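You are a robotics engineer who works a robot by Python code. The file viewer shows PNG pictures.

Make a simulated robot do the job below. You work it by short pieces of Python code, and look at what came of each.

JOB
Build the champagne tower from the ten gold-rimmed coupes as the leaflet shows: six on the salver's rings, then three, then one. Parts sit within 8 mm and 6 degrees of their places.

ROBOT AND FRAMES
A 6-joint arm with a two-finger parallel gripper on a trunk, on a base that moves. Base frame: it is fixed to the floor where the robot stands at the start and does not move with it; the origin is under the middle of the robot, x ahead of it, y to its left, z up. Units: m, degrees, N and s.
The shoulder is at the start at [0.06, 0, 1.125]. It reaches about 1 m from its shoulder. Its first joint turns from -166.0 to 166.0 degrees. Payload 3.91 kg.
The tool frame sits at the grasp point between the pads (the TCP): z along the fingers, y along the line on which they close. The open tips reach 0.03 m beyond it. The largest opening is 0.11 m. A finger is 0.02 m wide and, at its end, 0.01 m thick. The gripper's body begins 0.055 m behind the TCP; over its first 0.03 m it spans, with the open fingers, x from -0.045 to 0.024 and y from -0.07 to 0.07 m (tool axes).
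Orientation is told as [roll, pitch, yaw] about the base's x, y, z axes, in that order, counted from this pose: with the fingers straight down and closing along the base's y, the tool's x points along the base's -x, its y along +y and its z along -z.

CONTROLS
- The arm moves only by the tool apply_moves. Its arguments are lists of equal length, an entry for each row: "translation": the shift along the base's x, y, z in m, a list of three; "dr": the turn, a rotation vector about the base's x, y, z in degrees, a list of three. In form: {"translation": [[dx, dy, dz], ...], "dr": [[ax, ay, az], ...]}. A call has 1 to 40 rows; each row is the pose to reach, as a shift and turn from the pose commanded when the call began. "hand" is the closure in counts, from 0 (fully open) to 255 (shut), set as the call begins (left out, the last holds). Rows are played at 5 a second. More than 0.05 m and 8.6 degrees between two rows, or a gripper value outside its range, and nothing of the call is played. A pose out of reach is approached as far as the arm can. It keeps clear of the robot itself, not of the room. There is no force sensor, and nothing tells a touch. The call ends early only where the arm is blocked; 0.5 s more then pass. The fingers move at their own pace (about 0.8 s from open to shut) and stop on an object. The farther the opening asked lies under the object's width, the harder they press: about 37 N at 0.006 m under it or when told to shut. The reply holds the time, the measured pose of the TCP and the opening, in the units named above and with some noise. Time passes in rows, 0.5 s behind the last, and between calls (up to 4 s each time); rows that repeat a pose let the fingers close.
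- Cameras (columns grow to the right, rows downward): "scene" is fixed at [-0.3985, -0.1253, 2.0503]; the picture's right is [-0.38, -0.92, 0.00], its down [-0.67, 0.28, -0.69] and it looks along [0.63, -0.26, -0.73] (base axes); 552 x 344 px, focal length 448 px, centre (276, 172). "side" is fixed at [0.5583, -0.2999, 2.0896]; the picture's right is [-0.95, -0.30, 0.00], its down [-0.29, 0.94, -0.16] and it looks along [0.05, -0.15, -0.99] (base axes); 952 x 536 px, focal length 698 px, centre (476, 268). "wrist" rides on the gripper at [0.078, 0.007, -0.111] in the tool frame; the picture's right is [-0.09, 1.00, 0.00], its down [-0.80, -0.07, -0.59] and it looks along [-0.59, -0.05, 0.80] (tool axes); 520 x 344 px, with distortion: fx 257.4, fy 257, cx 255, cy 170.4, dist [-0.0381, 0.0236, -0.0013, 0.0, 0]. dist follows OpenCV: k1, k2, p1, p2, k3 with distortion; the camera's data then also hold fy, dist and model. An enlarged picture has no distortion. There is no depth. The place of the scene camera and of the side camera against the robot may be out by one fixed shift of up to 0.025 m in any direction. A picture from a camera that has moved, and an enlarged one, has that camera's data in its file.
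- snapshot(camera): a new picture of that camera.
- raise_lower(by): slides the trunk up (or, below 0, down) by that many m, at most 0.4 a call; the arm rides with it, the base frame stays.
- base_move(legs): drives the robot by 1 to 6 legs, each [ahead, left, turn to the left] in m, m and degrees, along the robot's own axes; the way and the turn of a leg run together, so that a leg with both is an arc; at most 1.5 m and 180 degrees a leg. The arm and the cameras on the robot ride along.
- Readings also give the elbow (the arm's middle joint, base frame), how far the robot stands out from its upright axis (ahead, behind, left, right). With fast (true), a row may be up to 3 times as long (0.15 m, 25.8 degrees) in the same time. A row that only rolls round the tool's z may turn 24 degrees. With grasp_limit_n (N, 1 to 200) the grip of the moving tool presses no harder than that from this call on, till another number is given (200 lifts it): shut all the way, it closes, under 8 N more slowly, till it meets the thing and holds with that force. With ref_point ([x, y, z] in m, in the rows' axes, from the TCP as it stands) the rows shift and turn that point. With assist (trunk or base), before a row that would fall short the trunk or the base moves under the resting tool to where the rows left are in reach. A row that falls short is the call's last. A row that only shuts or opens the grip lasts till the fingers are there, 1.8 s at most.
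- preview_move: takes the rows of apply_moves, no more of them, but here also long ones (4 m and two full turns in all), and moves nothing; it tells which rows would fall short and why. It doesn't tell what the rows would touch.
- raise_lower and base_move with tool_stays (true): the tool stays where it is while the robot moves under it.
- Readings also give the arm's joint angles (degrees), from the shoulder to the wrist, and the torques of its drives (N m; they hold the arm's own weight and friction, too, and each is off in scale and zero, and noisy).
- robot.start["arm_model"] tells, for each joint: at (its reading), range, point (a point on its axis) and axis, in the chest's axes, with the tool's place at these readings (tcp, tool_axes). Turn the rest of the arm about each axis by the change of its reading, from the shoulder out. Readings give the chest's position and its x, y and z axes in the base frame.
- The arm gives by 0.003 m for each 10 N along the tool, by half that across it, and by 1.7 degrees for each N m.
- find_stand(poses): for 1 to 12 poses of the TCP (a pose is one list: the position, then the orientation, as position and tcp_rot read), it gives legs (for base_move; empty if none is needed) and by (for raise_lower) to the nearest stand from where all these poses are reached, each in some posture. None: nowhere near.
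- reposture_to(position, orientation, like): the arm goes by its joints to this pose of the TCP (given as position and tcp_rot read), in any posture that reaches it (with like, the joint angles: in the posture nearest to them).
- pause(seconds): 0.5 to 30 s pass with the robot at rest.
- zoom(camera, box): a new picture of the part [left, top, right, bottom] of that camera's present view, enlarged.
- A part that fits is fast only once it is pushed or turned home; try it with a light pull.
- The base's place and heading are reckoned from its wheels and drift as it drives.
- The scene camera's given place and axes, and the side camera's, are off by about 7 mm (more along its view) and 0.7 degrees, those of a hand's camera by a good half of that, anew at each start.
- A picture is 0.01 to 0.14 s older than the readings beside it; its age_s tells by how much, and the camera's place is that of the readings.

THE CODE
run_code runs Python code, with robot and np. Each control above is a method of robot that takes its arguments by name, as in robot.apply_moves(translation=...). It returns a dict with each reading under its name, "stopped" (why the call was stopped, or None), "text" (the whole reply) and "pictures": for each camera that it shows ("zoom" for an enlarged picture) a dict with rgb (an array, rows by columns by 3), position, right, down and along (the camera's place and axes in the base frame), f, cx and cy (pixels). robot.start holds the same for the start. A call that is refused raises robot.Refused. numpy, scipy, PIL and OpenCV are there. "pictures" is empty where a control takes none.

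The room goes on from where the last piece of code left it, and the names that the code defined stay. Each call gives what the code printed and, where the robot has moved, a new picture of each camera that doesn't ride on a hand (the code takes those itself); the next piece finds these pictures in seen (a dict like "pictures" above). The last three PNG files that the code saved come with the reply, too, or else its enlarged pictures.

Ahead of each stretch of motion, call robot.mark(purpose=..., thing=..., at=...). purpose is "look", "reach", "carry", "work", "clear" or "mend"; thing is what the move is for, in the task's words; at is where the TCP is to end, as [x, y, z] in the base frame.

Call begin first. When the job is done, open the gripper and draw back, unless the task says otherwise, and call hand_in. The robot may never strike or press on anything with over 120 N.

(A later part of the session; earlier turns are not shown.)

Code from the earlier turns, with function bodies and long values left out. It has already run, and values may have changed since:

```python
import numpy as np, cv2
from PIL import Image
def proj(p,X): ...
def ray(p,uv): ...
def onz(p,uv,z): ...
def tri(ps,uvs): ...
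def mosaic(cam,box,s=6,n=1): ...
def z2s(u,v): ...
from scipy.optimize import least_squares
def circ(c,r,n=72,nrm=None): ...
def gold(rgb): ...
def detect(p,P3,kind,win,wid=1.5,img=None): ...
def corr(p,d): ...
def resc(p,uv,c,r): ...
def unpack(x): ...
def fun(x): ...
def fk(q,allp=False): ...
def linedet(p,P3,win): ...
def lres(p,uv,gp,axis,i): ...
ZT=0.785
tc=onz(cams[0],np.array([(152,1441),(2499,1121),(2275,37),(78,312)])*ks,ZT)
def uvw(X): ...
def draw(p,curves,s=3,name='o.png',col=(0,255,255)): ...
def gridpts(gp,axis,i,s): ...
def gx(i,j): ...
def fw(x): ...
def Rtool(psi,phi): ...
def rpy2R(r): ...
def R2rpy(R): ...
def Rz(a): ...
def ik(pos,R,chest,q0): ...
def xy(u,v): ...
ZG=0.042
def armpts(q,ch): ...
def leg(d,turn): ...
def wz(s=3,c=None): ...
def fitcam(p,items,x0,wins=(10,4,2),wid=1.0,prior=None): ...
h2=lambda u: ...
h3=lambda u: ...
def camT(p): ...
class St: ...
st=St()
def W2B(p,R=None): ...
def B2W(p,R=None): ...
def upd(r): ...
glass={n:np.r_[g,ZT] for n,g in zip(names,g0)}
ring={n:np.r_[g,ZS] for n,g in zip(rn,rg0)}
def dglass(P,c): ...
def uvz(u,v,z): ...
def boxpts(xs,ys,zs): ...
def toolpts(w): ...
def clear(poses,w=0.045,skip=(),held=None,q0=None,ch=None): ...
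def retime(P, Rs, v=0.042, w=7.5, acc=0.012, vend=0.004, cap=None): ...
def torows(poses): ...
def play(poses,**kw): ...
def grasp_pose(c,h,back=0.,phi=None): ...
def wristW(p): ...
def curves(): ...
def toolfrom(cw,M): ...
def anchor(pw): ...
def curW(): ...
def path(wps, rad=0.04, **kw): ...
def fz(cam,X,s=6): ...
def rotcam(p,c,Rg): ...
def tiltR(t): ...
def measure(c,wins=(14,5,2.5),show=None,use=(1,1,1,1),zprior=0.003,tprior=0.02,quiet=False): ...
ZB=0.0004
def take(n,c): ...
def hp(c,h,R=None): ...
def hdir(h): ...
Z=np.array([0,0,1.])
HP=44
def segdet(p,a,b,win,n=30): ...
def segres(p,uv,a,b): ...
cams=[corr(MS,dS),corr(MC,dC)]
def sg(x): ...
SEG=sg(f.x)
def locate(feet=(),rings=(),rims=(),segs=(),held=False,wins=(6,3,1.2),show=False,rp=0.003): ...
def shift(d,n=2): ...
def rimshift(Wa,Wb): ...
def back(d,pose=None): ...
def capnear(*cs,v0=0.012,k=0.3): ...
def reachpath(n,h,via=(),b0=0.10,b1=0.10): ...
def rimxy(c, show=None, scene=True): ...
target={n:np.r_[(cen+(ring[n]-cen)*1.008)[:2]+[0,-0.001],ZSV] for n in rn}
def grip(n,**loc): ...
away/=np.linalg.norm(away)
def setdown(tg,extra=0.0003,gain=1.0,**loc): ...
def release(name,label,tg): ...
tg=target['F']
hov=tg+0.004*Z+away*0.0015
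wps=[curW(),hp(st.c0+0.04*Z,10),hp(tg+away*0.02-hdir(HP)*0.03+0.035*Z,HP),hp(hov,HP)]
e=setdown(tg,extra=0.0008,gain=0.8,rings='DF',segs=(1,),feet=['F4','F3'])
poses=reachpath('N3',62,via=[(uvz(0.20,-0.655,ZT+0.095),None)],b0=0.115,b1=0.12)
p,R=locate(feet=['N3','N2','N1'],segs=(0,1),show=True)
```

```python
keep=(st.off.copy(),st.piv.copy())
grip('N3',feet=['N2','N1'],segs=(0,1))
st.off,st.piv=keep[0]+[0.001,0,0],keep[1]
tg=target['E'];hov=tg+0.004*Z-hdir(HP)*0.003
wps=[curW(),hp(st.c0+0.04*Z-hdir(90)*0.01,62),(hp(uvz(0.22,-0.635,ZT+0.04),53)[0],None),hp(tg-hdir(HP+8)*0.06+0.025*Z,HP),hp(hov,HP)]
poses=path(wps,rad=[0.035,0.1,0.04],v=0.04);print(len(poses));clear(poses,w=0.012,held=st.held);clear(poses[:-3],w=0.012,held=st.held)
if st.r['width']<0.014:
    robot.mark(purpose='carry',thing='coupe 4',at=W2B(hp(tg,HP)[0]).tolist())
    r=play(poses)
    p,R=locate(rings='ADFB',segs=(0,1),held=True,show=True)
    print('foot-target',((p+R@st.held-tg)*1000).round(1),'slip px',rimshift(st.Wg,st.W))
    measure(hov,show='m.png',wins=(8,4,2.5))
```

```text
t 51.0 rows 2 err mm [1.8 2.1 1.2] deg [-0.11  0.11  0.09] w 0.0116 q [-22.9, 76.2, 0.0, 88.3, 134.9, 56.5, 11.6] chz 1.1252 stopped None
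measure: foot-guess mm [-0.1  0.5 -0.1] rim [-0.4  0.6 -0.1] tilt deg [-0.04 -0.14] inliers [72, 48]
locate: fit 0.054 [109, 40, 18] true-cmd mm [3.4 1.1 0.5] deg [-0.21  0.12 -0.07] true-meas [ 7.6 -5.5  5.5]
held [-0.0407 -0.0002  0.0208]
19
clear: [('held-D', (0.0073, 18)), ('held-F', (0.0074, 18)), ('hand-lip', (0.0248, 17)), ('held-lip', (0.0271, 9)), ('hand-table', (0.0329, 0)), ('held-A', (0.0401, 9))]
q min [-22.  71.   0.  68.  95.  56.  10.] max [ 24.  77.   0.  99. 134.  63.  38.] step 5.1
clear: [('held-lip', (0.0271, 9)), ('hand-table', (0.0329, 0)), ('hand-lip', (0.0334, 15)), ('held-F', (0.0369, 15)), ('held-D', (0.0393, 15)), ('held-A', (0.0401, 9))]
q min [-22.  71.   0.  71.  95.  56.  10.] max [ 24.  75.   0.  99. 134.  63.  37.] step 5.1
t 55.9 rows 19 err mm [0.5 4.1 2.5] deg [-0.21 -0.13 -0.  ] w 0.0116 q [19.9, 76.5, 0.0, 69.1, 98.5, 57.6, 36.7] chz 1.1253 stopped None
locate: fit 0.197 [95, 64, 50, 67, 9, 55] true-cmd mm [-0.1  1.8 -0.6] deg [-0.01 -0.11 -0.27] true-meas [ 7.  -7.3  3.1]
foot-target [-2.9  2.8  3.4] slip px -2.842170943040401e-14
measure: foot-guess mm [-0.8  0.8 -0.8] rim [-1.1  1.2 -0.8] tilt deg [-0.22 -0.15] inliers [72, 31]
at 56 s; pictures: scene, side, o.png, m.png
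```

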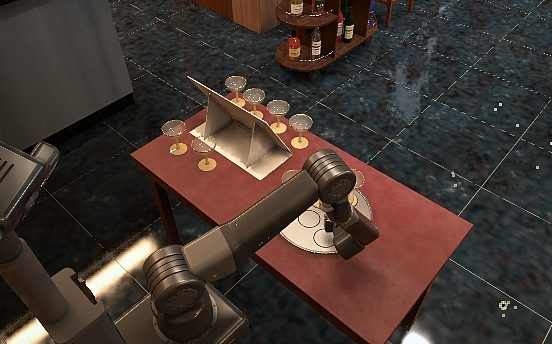

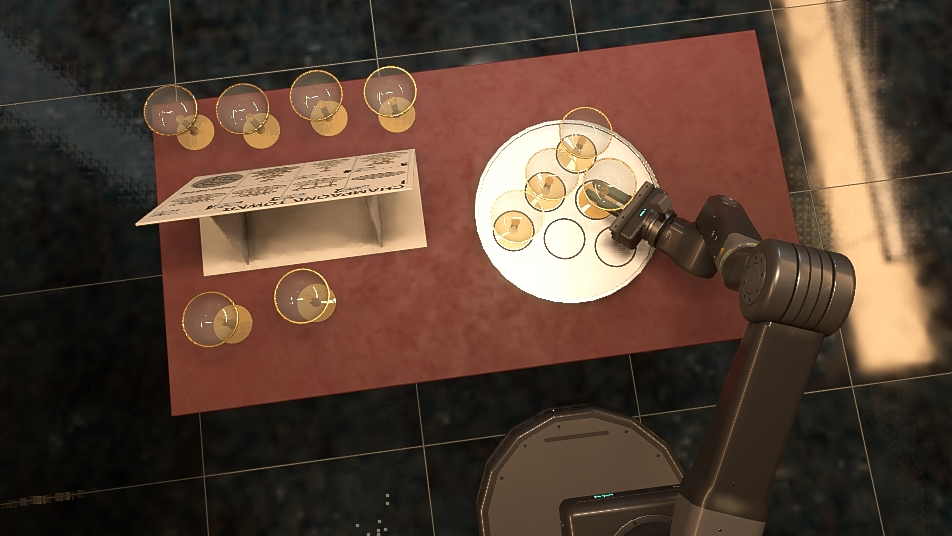

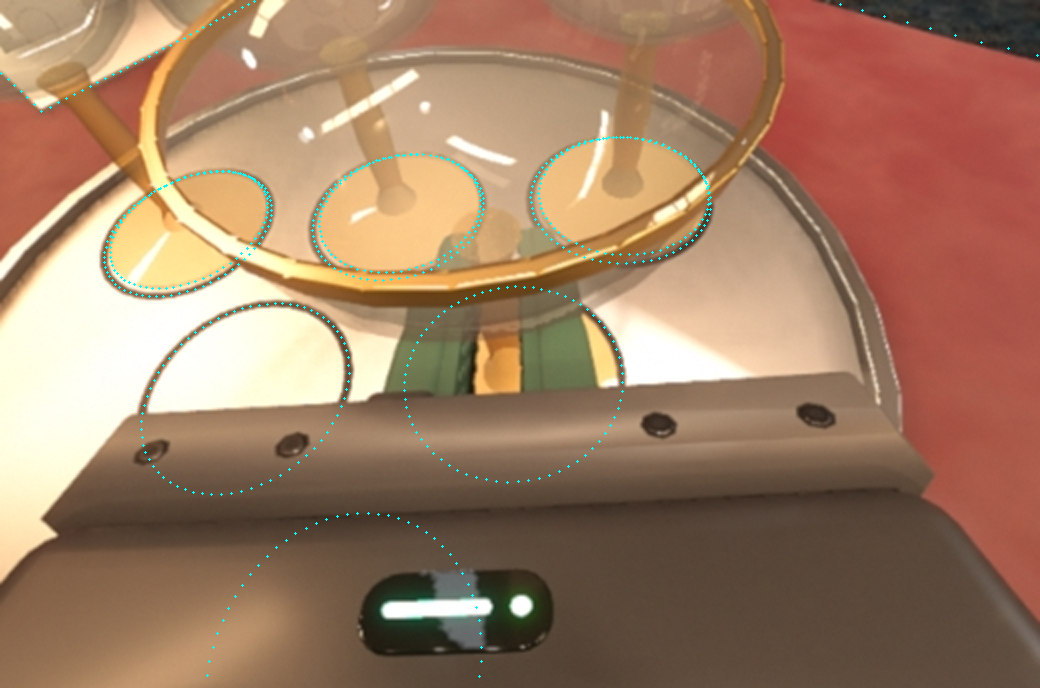

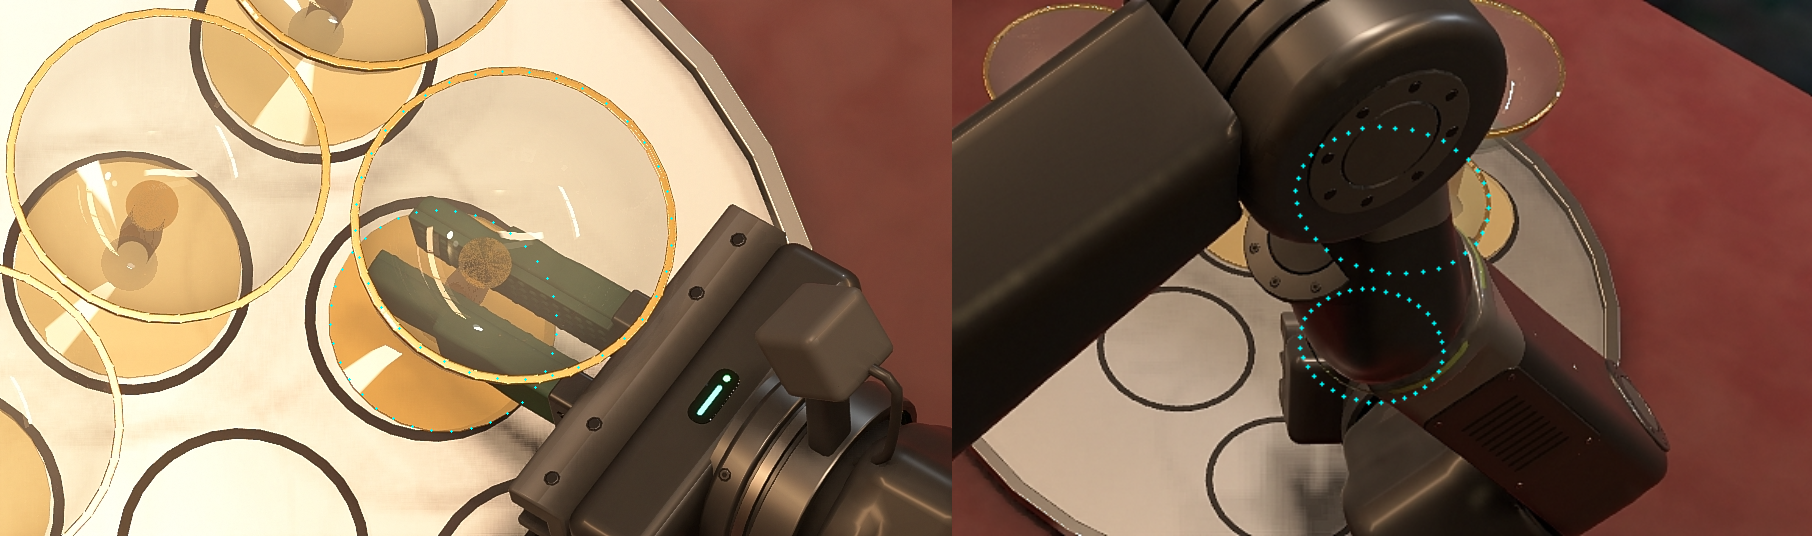

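```python
p,R=locate(rings='BE',feet='ADF',segs=(0,1),held=True,show=True)
print('foot-target',((p+R@st.held-tg)*1000).round(1))
e=setdown(tg,extra=0.0006,gain=1.0,rings='BE',feet='ADF',segs=(0,1))
measure(tg,show='m.png',wins=(8,4,2.5),use=(1,0,0,0),zprior=0.0001,tprior=1e-4)
```

```text
locate: fit 0.167 [35, 80, 76, 63, 10, 14, 72] true-cmd mm [-0.5  1.8  0. ] deg [-0.16  0.03 -0.31] true-meas [ 6.7 -7.2  3.8]
foot-target [-3.3  2.7  4. ]
t 56.5 rows 2 err mm [-1.1  3.1  2. ] deg [-0.21 -0.13 -0.  ] w 0.0117 q [19.6, 77.2, 0.0, 68.2, 98.4, 57.4, 37.0] chz 1.1254 stopped None
locate: fit 0.163 [28, 70, 77, 65, 14, 16, 72] true-cmd mm [-1.4  1.8  0.7] deg [-0.15 -0.01 -0.38] true-meas [ 7.4 -6.2  4.9]
foot-target [-0.8  0.   0.1] slip px -1.0 tq [-0.23, -28.36, 0.22, -1.35, 0.29, 0.27, -0.01]
measure: foot-guess mm [-1.4 -0.2 -0. ] rim [-1.4 -0.2 -0. ] tilt deg [ 0. -0.] inliers [72]
at 57 s; pictures: scene, side, o.png, m.png
```

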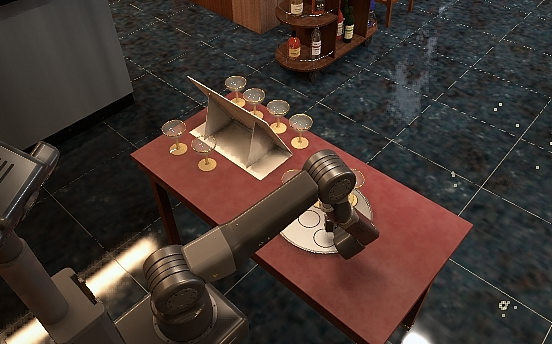

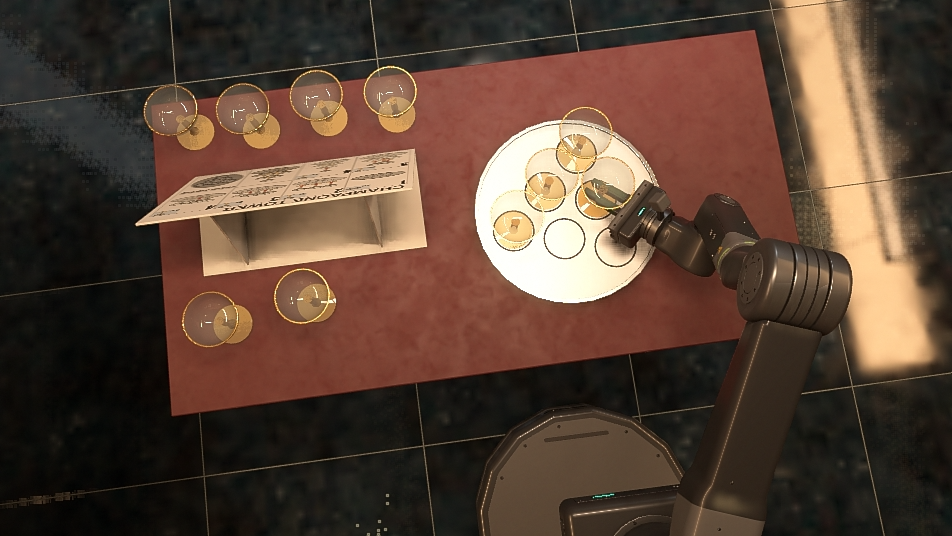

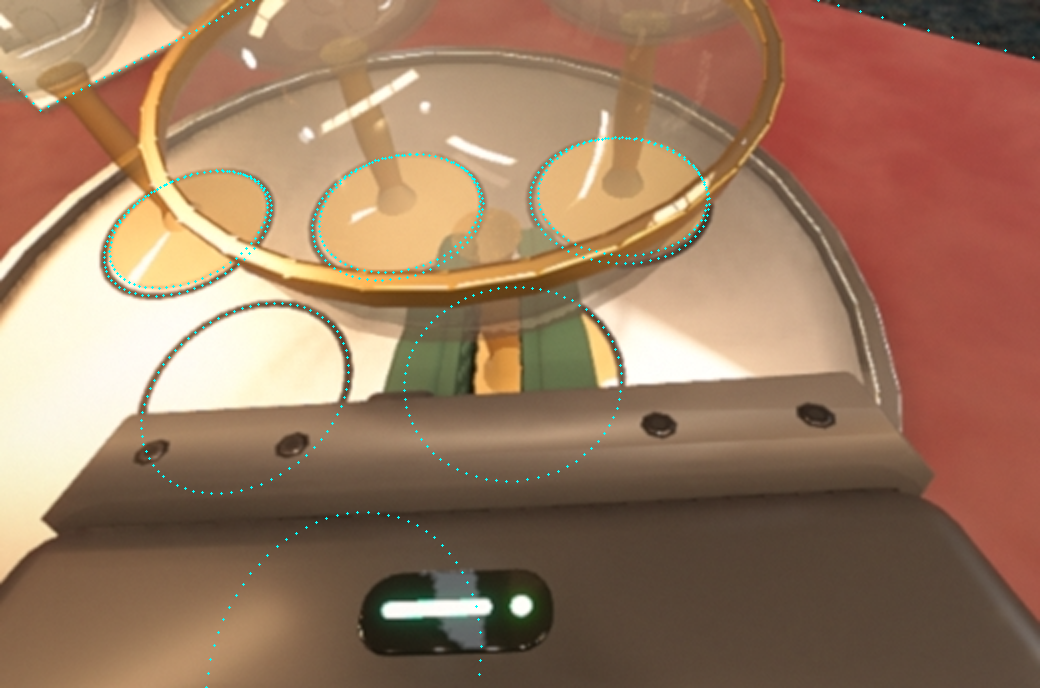

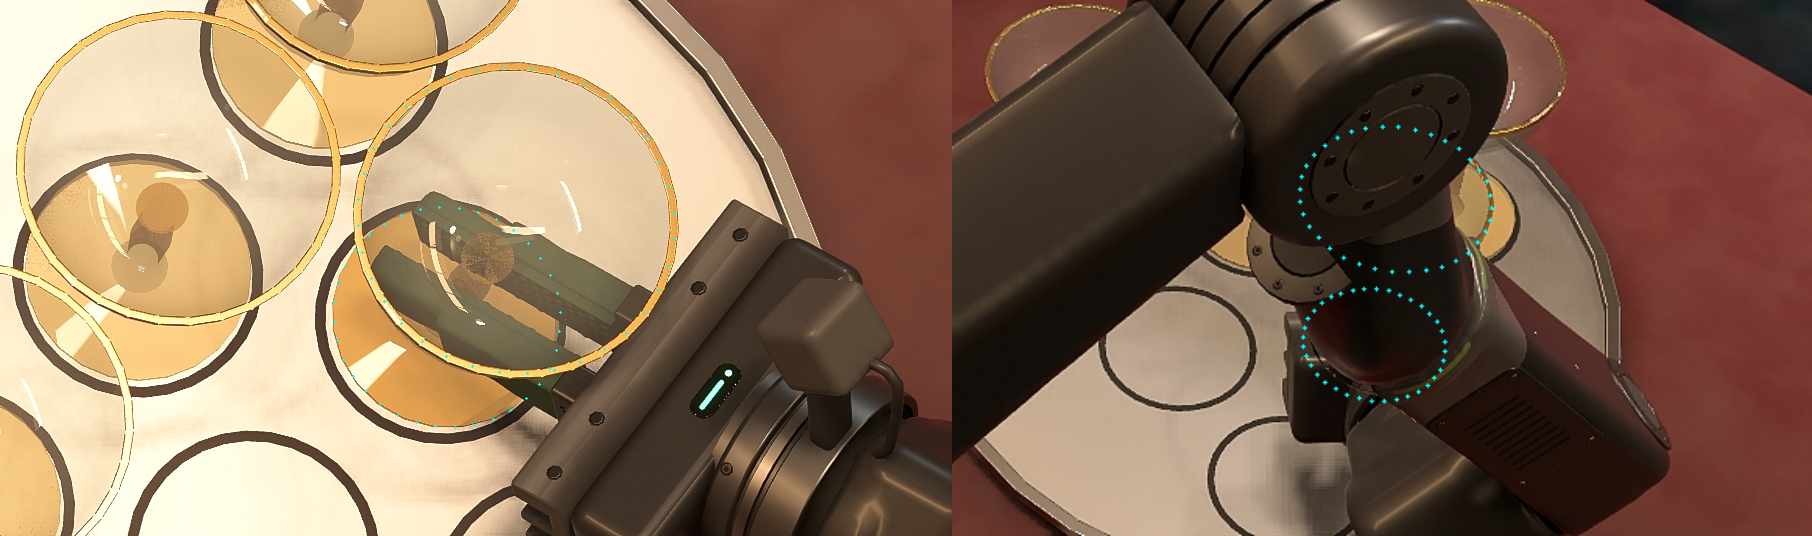

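```python
release('E','coupe 4',tg)
poses=reachpath('N2',72,via=[(uvz(0.21,-0.65,ZT+0.09),None)],b0=0.115,b1=0.13);print(len(poses));clear(poses[4:-4]);clear(poses[-4:])
robot.mark(purpose='reach',thing='coupe 5',at=W2B(poses[-1][0]).tolist())
r=play(poses)
p,R=locate(feet=['N2','N1'],segs=(0,1),show=True)
print('stem in tool',(R.T@(glass['N2']+[0,0,ZG]-p)).round(4))
def survey(ns):
    for n in ns:
        c=rimxy(glass[n]+[0,0,ZB])-[0,0,ZB];print(n,'off ring',((c-ring[n])*1000).round(1)[:2] if n in ring else '','moved',((c-glass[n])*1000).round(1)[:2]);glass[n]=c
survey('ADFE')
```

```text
t 57.3 rows 1 err mm [-0.2  4.1 -0.1] deg [-0.11 -0.07 -0.02] w 0.0458 q [19.6, 77.3, 0.0, 68.1, 98.4, 57.4, 37.1] chz 1.1252 stopped None
released: shift px -5.0 off target mm [-0.9 -0.5  0. ]
22
clear: [('hand-N2', (0.0185, 13)), ('hand-E', (0.0215, 0)), ('hand-A', (0.0383, 4)), ('hand-table', (0.0473, 13)), ('hand-lip', (0.0573, 4)), ('arm-A', (0.0616, 9))]
q min [-29.  69.   0.  73.  97.  47.  15.] max [ 26.  75.   0.  96. 120.  63.  30.] step 5.3
clear: [('hand-N2', (0.0103, 3)), ('hand-table', (0.0239, 3)), ('hand-leaf', (0.0626, 1)), ('arm-table', (0.0718, 3)), ('arm-leaf', (0.0933, 3)), ('arm-N2', (0.0971, 3))]
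q min [-33.  77.   0.  62. 120.  42.  32.] max [-31.  80.   0.  69. 120.  45.  35.] step 3.1
t 62.7 rows 22 err mm [-0.6  1.7  0.3] deg [-0.09  0.09  0.08] w 0.0458 q [-33.3, 79.4, 0.0, 63.1, 120.3, 42.7, 34.4] chz 1.1257 stopped None
locate: fit 0.07 [26, 90, 16] true-cmd mm [ 1.7 -0.4 -0.1] deg [-0.31  0.16 -0.13] true-meas [ 9.3 -6.3  5.8]
stem in tool [-0.0005 -0.0007  0.0065]
A off ring [ 0.7 -1.1] moved [-0.  0.]
D off ring [ 0.3 -1.3] moved [-0.  0.]
F off ring [ 0.4 -1.6] moved [-0. -0.]
E off ring [-1.2 -1.7] moved [0. 0.]
at 63 s; pictures: scene, side, o.png
```

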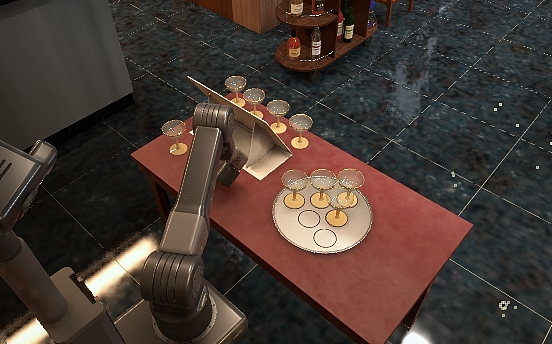

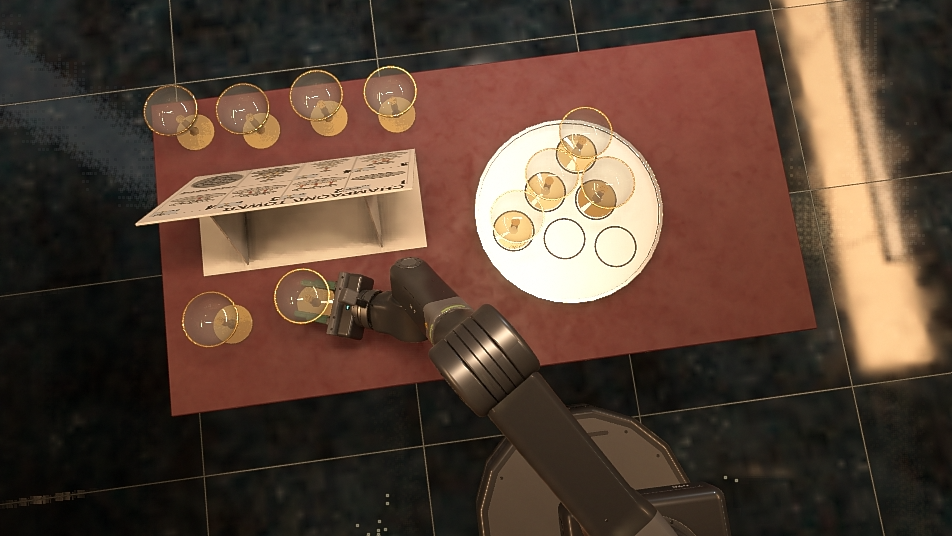

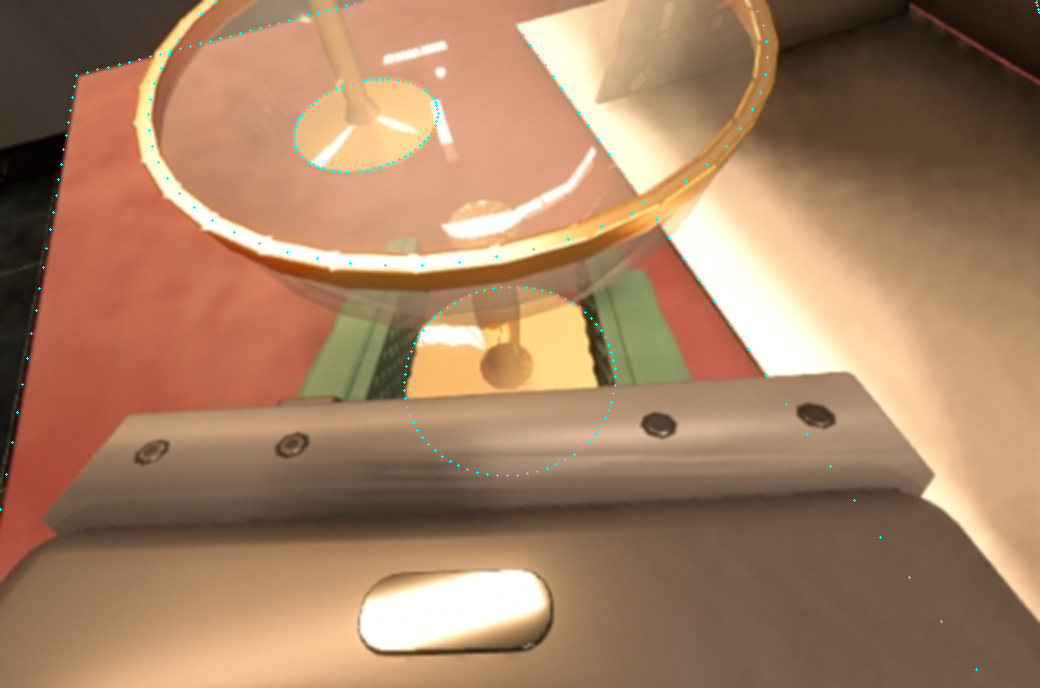

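```python
keep=(st.off.copy(),st.piv.copy())
grip('N2',feet=['N1'],segs=(0,1))
st.off,st.piv=keep[0]+[-0.0005,0.001,0],keep[1]
HB=38
tg=target['B'];hov=tg+0.004*Z-hdir(13)*0.004
wps=[curW(),hp(st.c0+0.04*Z-hdir(72)*0.015,72),(hp(uvz(0.30,-0.625,ZT+0.04),53)[0],None),hp(tg-hdir(13)*0.085+0.03*Z,HB),hp(hov,HB)]
poses=path(wps,rad=[0.035,0.1,0.055],v=0.04);print(len(poses));clear(poses,w=0.012,held=st.held);clear(poses[:-4],w=0.012,held=st.held)
if st.r['width']<0.014:
    robot.mark(purpose='carry',thing='coupe 5',at=W2B(hp(tg,HB)[0]).tolist())
    r=play(poses)
    p,R=locate(feet='ADFE',segs=(0,1),held=True,show=True)
    print('foot-target',((p+R@st.held-tg)*1000).round(1),'slip px',rimshift(st.Wg,st.W))
    measure(hov,show='m.png',wins=(8,4,2.5))
```

```text
t 65.3 rows 2 err mm [-0.2  0.7  1.3] deg [-0.22 -0.03  0.11] w 0.0112 q [-33.3, 79.4, 0.0, 63.2, 120.7, 42.8, 33.9] chz 1.1257 stopped None
measure: foot-guess mm [-0.1  0.3  0.4] rim [-0.4  0.6  0.4] tilt deg [-0.17 -0.17] inliers [70, 45, 4]
locate: fit 0.067 [89, 16] true-cmd mm [ 2.4  0.1 -0.8] deg [-0.45 -0.06 -0.09] true-meas [ 9.6 -4.7  4.1]
held [-0.0391 -0.0001  0.0212]
19
clear: [('held-A', (0.0069, 18)), ('held-E', (0.0077, 18)), ('held-D', (0.0086, 18)), ('hand-lip', (0.0226, 17)), ('held-lip', (0.0232, 13)), ('hand-E', (0.0249, 18))]
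q min [-33.  71.   0.  64. 117.  43.   3.] max [ 19.  78.   0. 104. 131.  66.  35.] step 5.4
clear: [('held-lip', (0.0232, 13)), ('hand-table', (0.0331, 0)), ('hand-lip', (0.0386, 14)), ('held-A', (0.0448, 14)), ('held-E', (0.053, 14)), ('hand-A', (0.0639, 8))]
q min [-33.  71.   0.  64. 117.  43.   3.] max [ 19.  78.   0. 104. 131.  66.  35.] step 5.4
t 70.1 rows 19 err mm [0.3 3.2 0.2] deg [-0.2   0.1   0.01] w 0.0112 q [15.5, 74.9, 0.0, 87.0, 118.3, 58.4, 16.9] chz 1.1255 stopped None
locate: fit 0.142 [63, 81, 64, 67, 11, 18, 71] true-cmd mm [ 0.   0.7 -1.4] deg [-0.29  0.13 -0.24] true-meas [ 6.7 -6.4  4.7]
foot-target [-2.6  3.6  2.6] slip px -2.0000000000000213
measure: foot-guess mm [ 0.3 -0.  -0.5] rim [-0.2  0.5 -0.5] tilt deg [-0.23 -0.24] inliers [72, 21, 5]
at 70 s; pictures: scene, side, o.png, m.png
```

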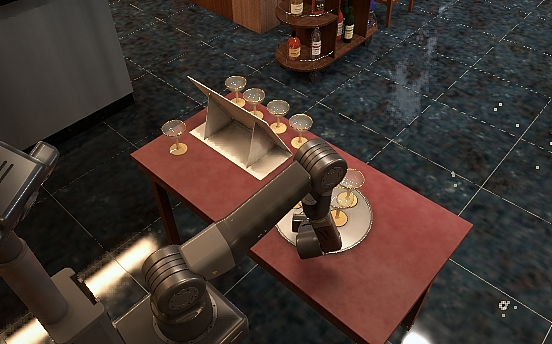

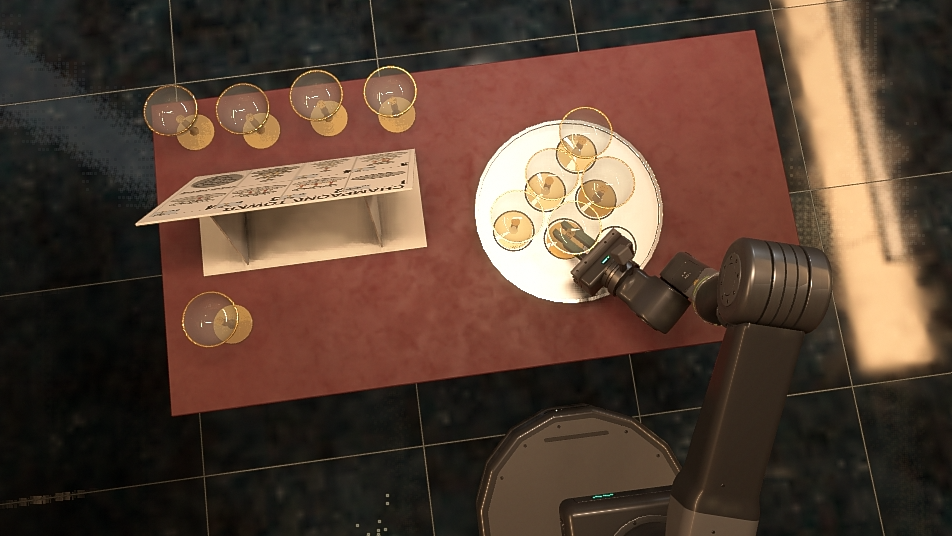

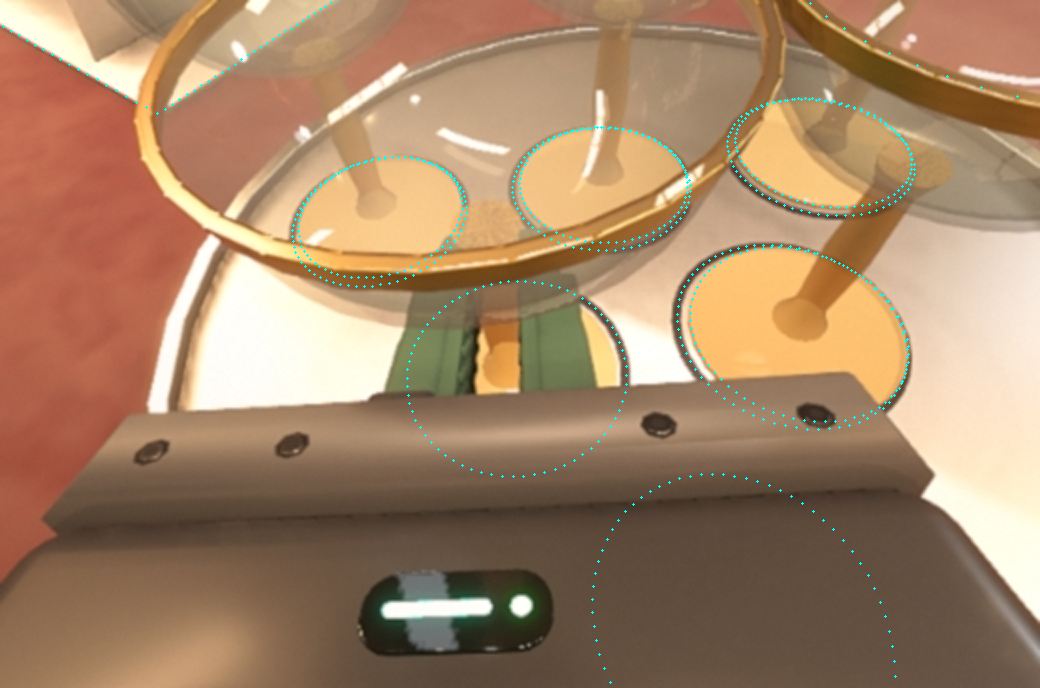

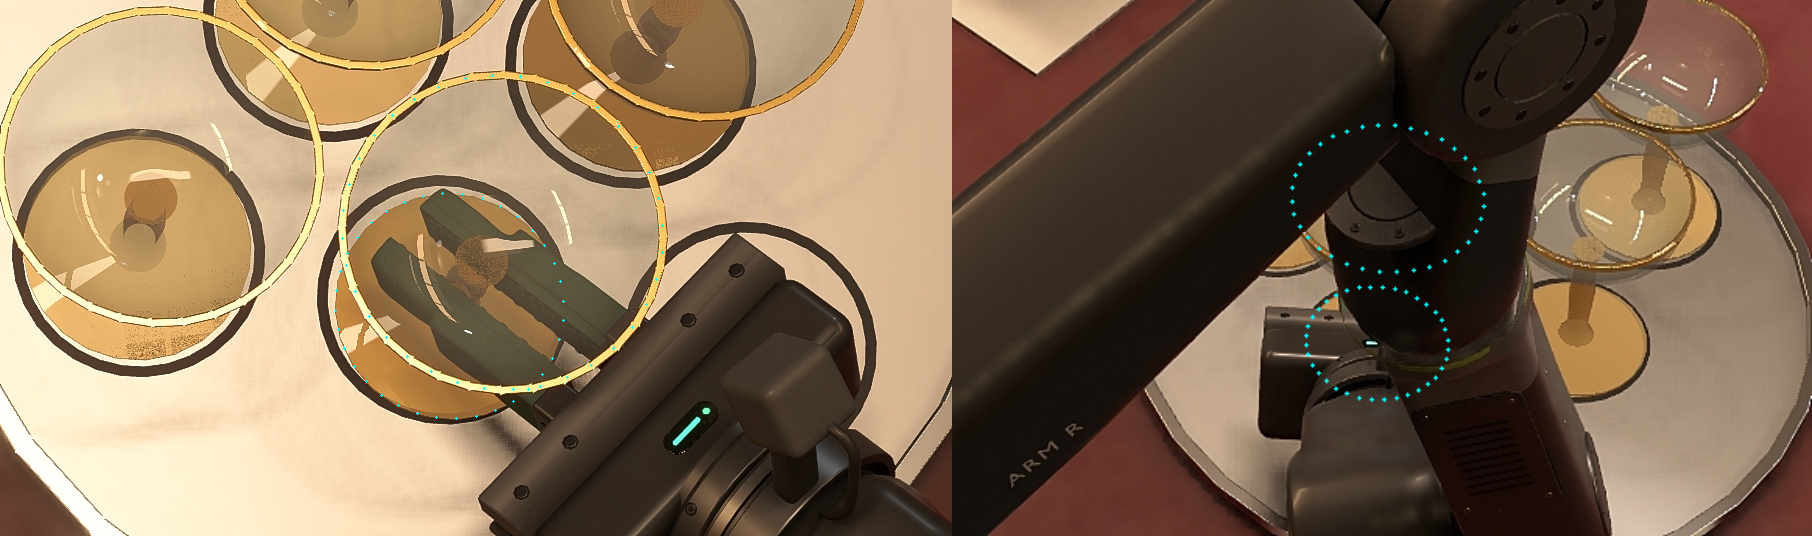

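```python
def shift(d):
    p,R=curW();d=np.array(d)
    return [(p+d*[0.9,0.9,0.35],R),(p+d*[1,1,0.85],R),(p+d,R)]
e=setdown(tg,extra=0.0003,gain=1.0,feet='ADFE',segs=(0,1))
if abs(e[2])<0.0015 and np.linalg.norm(e[:2])<0.002:
    release('B','coupe 5',tg)
    poses=reachpath('N1',78,via=[(uvz(0.27,-0.615,ZT+0.09),None)],b0=0.125,b1=0.14);print(len(poses));clear(poses[4:-4]);clear(poses[-4:]);clear(poses[:5])
survey('ADE')
Image.fromarray(fz('side',glass['D'],4)['rgb']).save('m.png')
```

```text
t 70.9 rows 3 err mm [-0.2  2.4  1. ] deg [-0.2   0.1  -0.09] w 0.0112 q [15.3, 75.3, 0.0, 86.0, 118.3, 58.0, 17.4] chz 1.1255 stopped None
locate: fit 0.117 [69, 72, 60, 66, 11, 16, 72] true-cmd mm [-0.1 -0.  -1.2] deg [-0.3   0.12 -0.26] true-meas [ 7.1 -6.3  4.1]
foot-target [-0.1 -0.7 -0.1] slip px -2.0 tq [-0.66, -28.87, 0.5, 0.23, 0.43, 1.21, 0.02]
t 71.7 rows 1 err mm [-0.2  2.6  1. ] deg [-0.15 -0.04  0.09] w 0.0454 q [15.3, 75.3, 0.0, 86.0, 118.2, 58.0, 17.5] chz 1.1255 stopped None
released: shift px -0.0 off target mm [-0.3 -0.8  0. ]
24
clear: [('hand-N1', (0.0183, 15)), ('hand-B', (0.0248, 0)), ('hand-table', (0.047, 15)), ('hand-lip', (0.0579, 3)), ('hand-A', (0.0658, 3)), ('arm-A', (0.0841, 8))]
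q min [-42.  69.   0.  52. 112.  36.   3.] max [ 23.  80.   0. 106. 128.  66.  47.] step 6.1
clear: [('hand-N1', (0.0103, 3)), ('hand-table', (0.0239, 3)), ('arm-table', (0.0718, 3)), ('hand-leaf', (0.0761, 3)), ('arm-N1', (0.0944, 3)), ('arm-leaf', (0.1158, 0))]
q min [-46.  83.   0.  39. 106.  31.  51.] max [-44.  87.   0.  47. 111.  34.  58.] step 4.1
clear: [('hand-B', (0.0142, 0)), ('hand-lip', (0.0228, 0)), ('hand-E', (0.0277, 0)), ('hand-table', (0.0324, 0)), ('hand-A', (0.047, 0)), ('hand-D', (0.0513, 0))]
q min [ 16.  70.   0.  86. 111.  58.   8.] max [ 25.  75.   0. 102. 117.  64.  18.] step 5.2
A off ring [ 0.7 -1.1] moved [-0.  0.]
D off ring [ 0.3 -1.3] moved [-0. -0.]
E off ring [-1.3 -1.8] moved [-0.  -0.1]
at 72 s; pictures: scene, side, m.png
```

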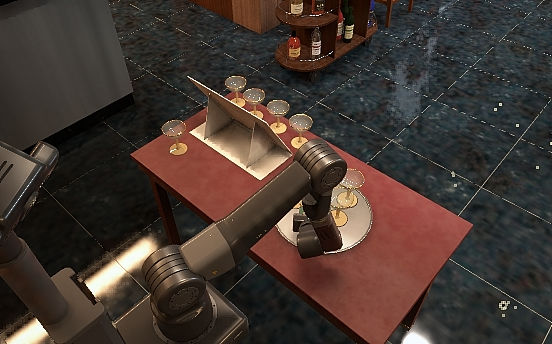

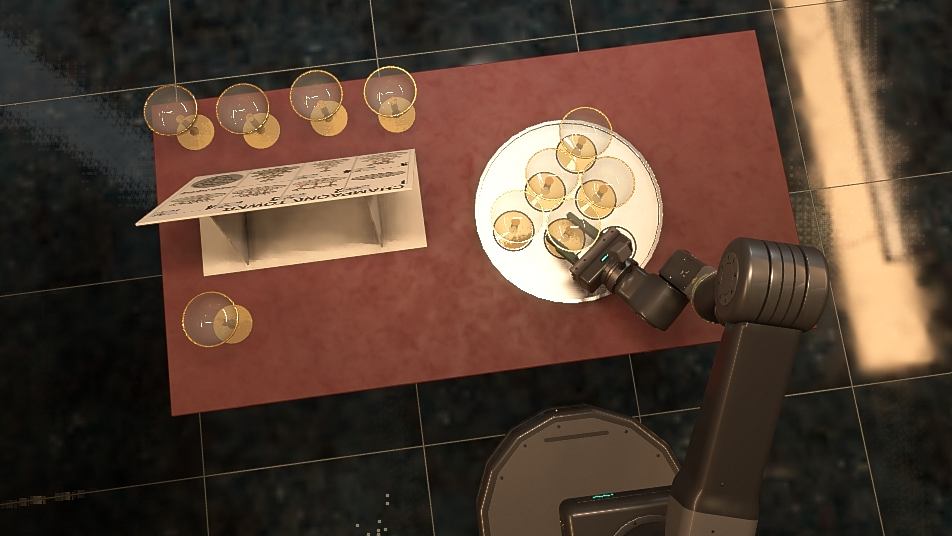

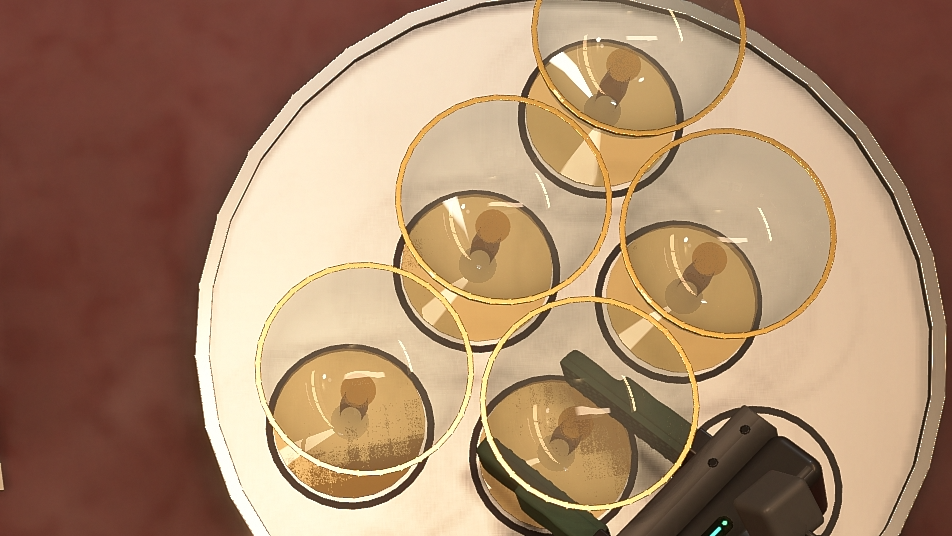

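```python
robot.mark(purpose='reach',thing='coupe 6',at=W2B(poses[-1][0]).tolist())
r=play(poses)
p,R=locate(feet=['N1'],rims=['N1'],segs=(0,),show=True)
print('stem in tool',(R.T@(glass['N1']+[0,0,ZG]-p)).round(4))
survey('ADFEB')
```

```text
t 77.7 rows 24 err mm [-0.4  1.9  0.4] deg [-0.08  0.19 -0.12] w 0.0454 q [-45.8, 86.0, 0.0, 39.8, 107.2, 31.3, 56.5] chz 1.1254 stopped None
locate: fit 0.24 [31, 4] true-cmd mm [-4.1 -0.4  6.9] deg [-2.09 -1.08 -0.1 ] true-meas [ 2.7 -5.2 12.7]
stem in tool [-0.005   0.0001  0.0144]
A off ring [ 0.7 -1.1] moved [0. 0.]
D off ring [ 0.3 -1.3] moved [0. 0.]
F off ring [ 0.4 -1.6] moved [-0.  0.]
E off ring [-1.3 -1.8] moved [0. 0.]
B off ring [-0.3 -1.3] moved [0. 0.]
at 78 s; pictures: scene, side, o.png
```

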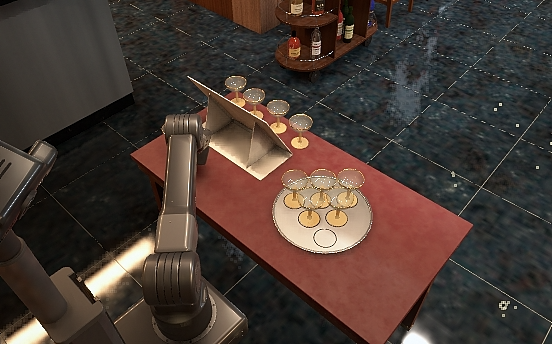

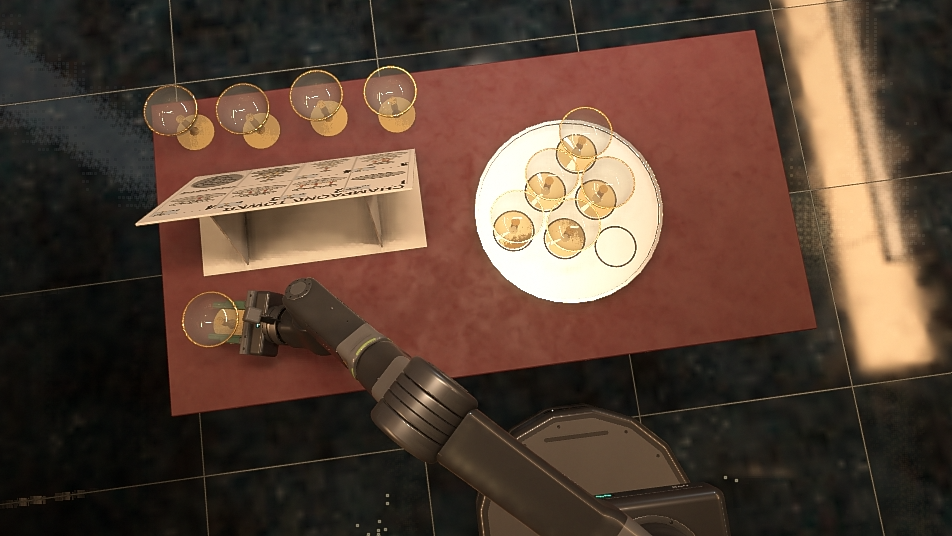

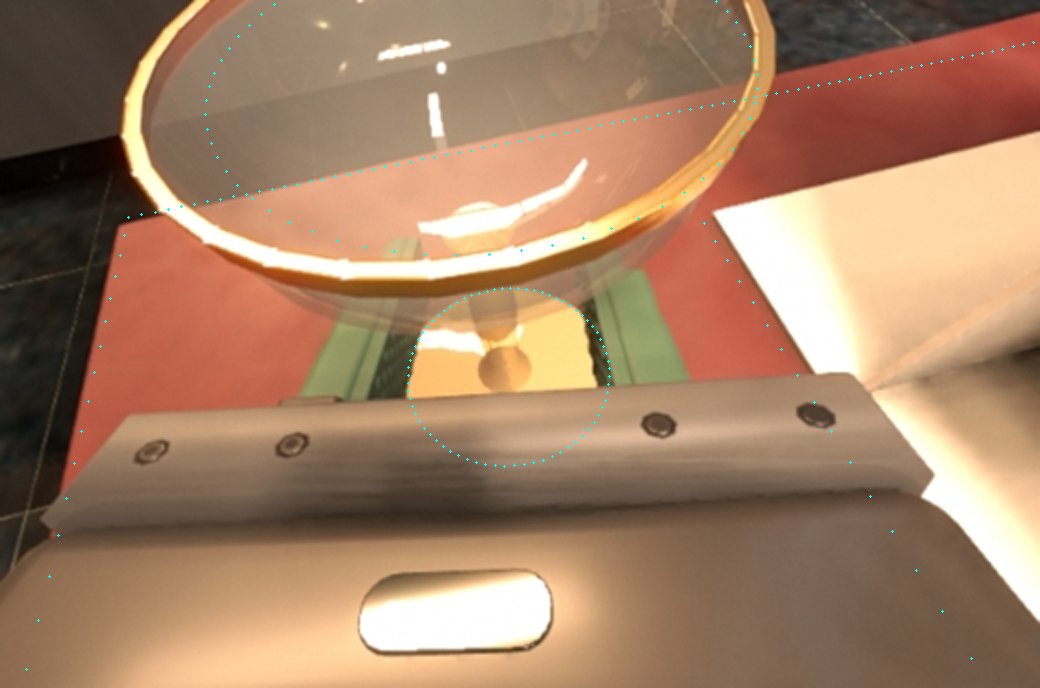

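```python
def tsg(x):
    c=[np.r_[x[2*i:2*i+2],0.7835] for i in range(4)];return [(c[i],c[(i+1)%4]) for i in range(4)]
x0=tc[:,:2].ravel()
ob=[(cams[0],k,segdet(cams[0],*tsg(x0)[k],6,100)) for k in range(4)]+[(cams[1],k,segdet(cams[1],*tsg(x0)[k],6,100)) for k in(2,3)]
print([len(o[2]) for o in ob])
f=least_squares(lambda x:np.concatenate([segres(p,uv,*tsg(x)[k]) for p,k,uv in ob]+[(x-x0)/0.005]),x0,loss='cauchy',f_scale=0.5,x_scale=0.01);print(uvw(f.x.reshape(4,2)).round(4),np.median(np.abs(f.fun)))
SEG=SEG[:2]+tsg(f.x)   # 2 near,3 right,4 far,5 left
p,R=locate(feet=['N1'],segs=(0,2,5),wins=(9,4,2,1.2),show=True,rp=0.002)
print('stem in tool',(R.T@(glass['N1']+[0,0,ZG]-p)).round(4))
```

```text
[99, 72, 77, 75, 79, 71]
[[ 0.9305 -0.5143]
 [-0.2726 -0.5143]
 [-0.2733 -1.114 ]
 [ 0.93   -1.114 ]] 0.2228084869246068
locate: fit 0.096 [30, 6, 12] true-cmd mm [ 3.4 -1.  -0.8] deg [ 0.    0.2  -0.24] true-meas [10.2 -5.8  5. ]
stem in tool [-0.0004 -0.0018  0.0049]
at 78 s; pictures: o.png
```

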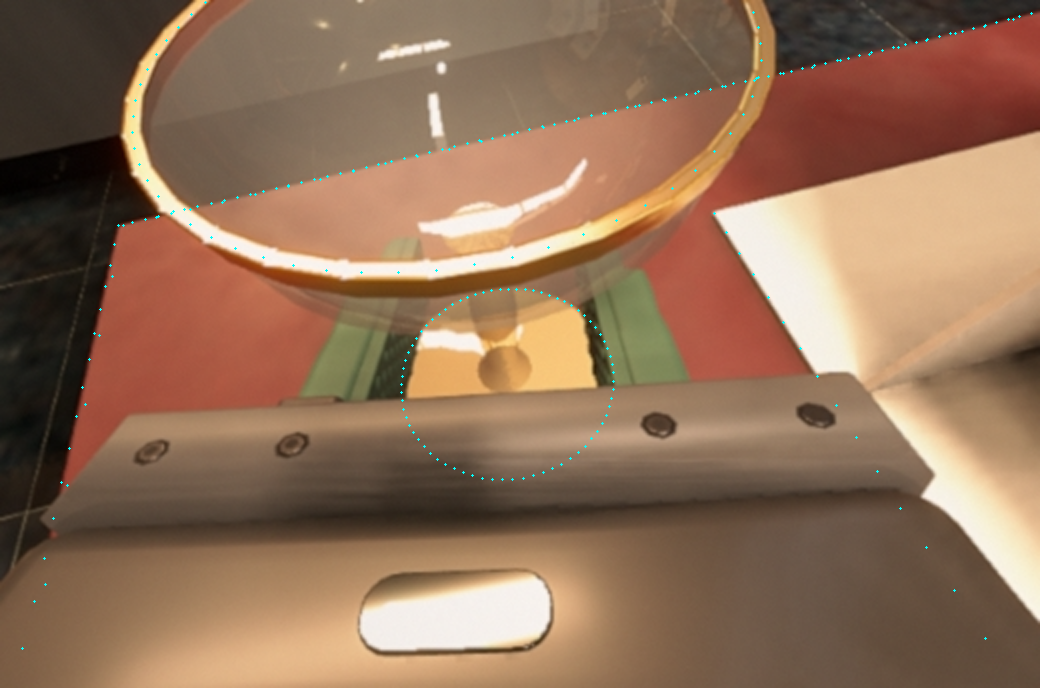

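```python
keep=(st.off.copy(),st.piv.copy())
grip('N1',feet=['N1'],segs=(0,2,5),wins=(9,4,2,1.2),rp=0.002)
st.off,st.piv=keep[0]+[0,0,-0.0008],keep[1]
HC=40
tg=target['C']+[-0.0003,-0.0003,0];hov=tg+0.004*Z-hdir(35)*0.003
wps=[curW(),hp(st.c0+0.04*Z-hdir(78)*0.02,78),(hp(uvz(0.25,-0.595,ZT+0.04),53)[0],None),hp(tg-hdir(12)*0.10+0.035*Z,HC),hp(hov,HC)]
poses=path(wps,rad=[0.035,0.1,0.07],v=0.042);print(len(poses));clear(poses,w=0.012,held=st.held);clear(poses[:-4],w=0.012,held=st.held)
print(robot.preview_move(**torows(poses))['text'])
if st.r['width']<0.014:
    robot.mark(purpose='carry',thing='coupe 6',at=W2B(hp(tg,HC)[0]).tolist())
    r=play(poses)
    p,R=locate(feet='ADFEB',segs=(0,1),held=True,show=True)
    print('foot-target',((p+R@st.held-tg)*1000).round(1),'slip px',rimshift(st.Wg,st.W))
    measure(hov,show='m.png',wins=(8,4,2.5))
```

```text
t 78.9 rows 2 err mm [ 0.8  2.5 -0.3] deg [-0.08  0.19 -0.22] w 0.0257 q [-45.9, 86.1, 0.0, 39.8, 107.5, 31.3, 56.3] chz 1.1254 stopped None
t 79.6 rows 1 err mm [0.7 2.4 0.1] deg [ 0.01  0.31 -0.15] w 0.0116 q [-46.0, 86.0, 0.0, 39.8, 107.1, 31.2, 56.8] chz 1.1254 stopped None
measure: foot-guess mm [-0.4  0.   0.4] rim [-0.1  0.1  0.4] tilt deg [-0.05  0.11] inliers [72, 37, 15]
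locate: fit 0.085 [17, 6, 13] true-cmd mm [ 4.3 -1.1 -1.5] deg [ 0.02  0.4  -0.24] true-meas [10.  -6.4  4.6]
held [-0.039  -0.0003  0.0195]
25
clear: [('held-lip', (0.0053, 22)), ('held-B', (0.0072, 24)), ('held-E', (0.0074, 24)), ('hand-lip', (0.0244, 24)), ('hand-table', (0.0309, 24)), ('hand-B', (0.0467, 24))]
q min [-45.  71.   0.  41. 101.  32.  -0.] max [ 33.  85.   0. 107. 130.  68.  56.] step 7.3
clear: [('held-lip', (0.0161, 20)), ('hand-table', (0.032, 0)), ('hand-lip', (0.044, 20)), ('held-B', (0.0445, 20)), ('hand-B', (0.0664, 17)), ('held-E', (0.0665, 20))]
q min [-45.  71.   0.  41. 101.  32.  -0.] max [ 33.  85.   0. 107. 130.  68.  56.] step 7.3
every row is in reach
t 85.6 rows 25 err mm [-1.1  1.9  1.9] deg [0.26 0.1  0.03] w 0.0116 q [27.0, 74.4, 0.0, 84.2, 102.7, 61.2, 22.7] chz 1.1235 stopped None
locate: fit 0.157 [59, 106, 77, 68, 58, 7, 8, 71] true-cmd mm [-0.6 -0.8  0.6] deg [ 0.34  0.19 -0.08] true-meas [ 7.5 -6.8  4.1]
foot-target [-3.4  0.9  4.6] slip px -2.0000000000000213
measure: foot-guess mm [-1.1 -0.8  0.1] rim [-1.  -1.1  0.1] tilt deg [0.14 0.08] inliers [71, 31, 7]
at 86 s; pictures: scene, side, o.png, m.png
```

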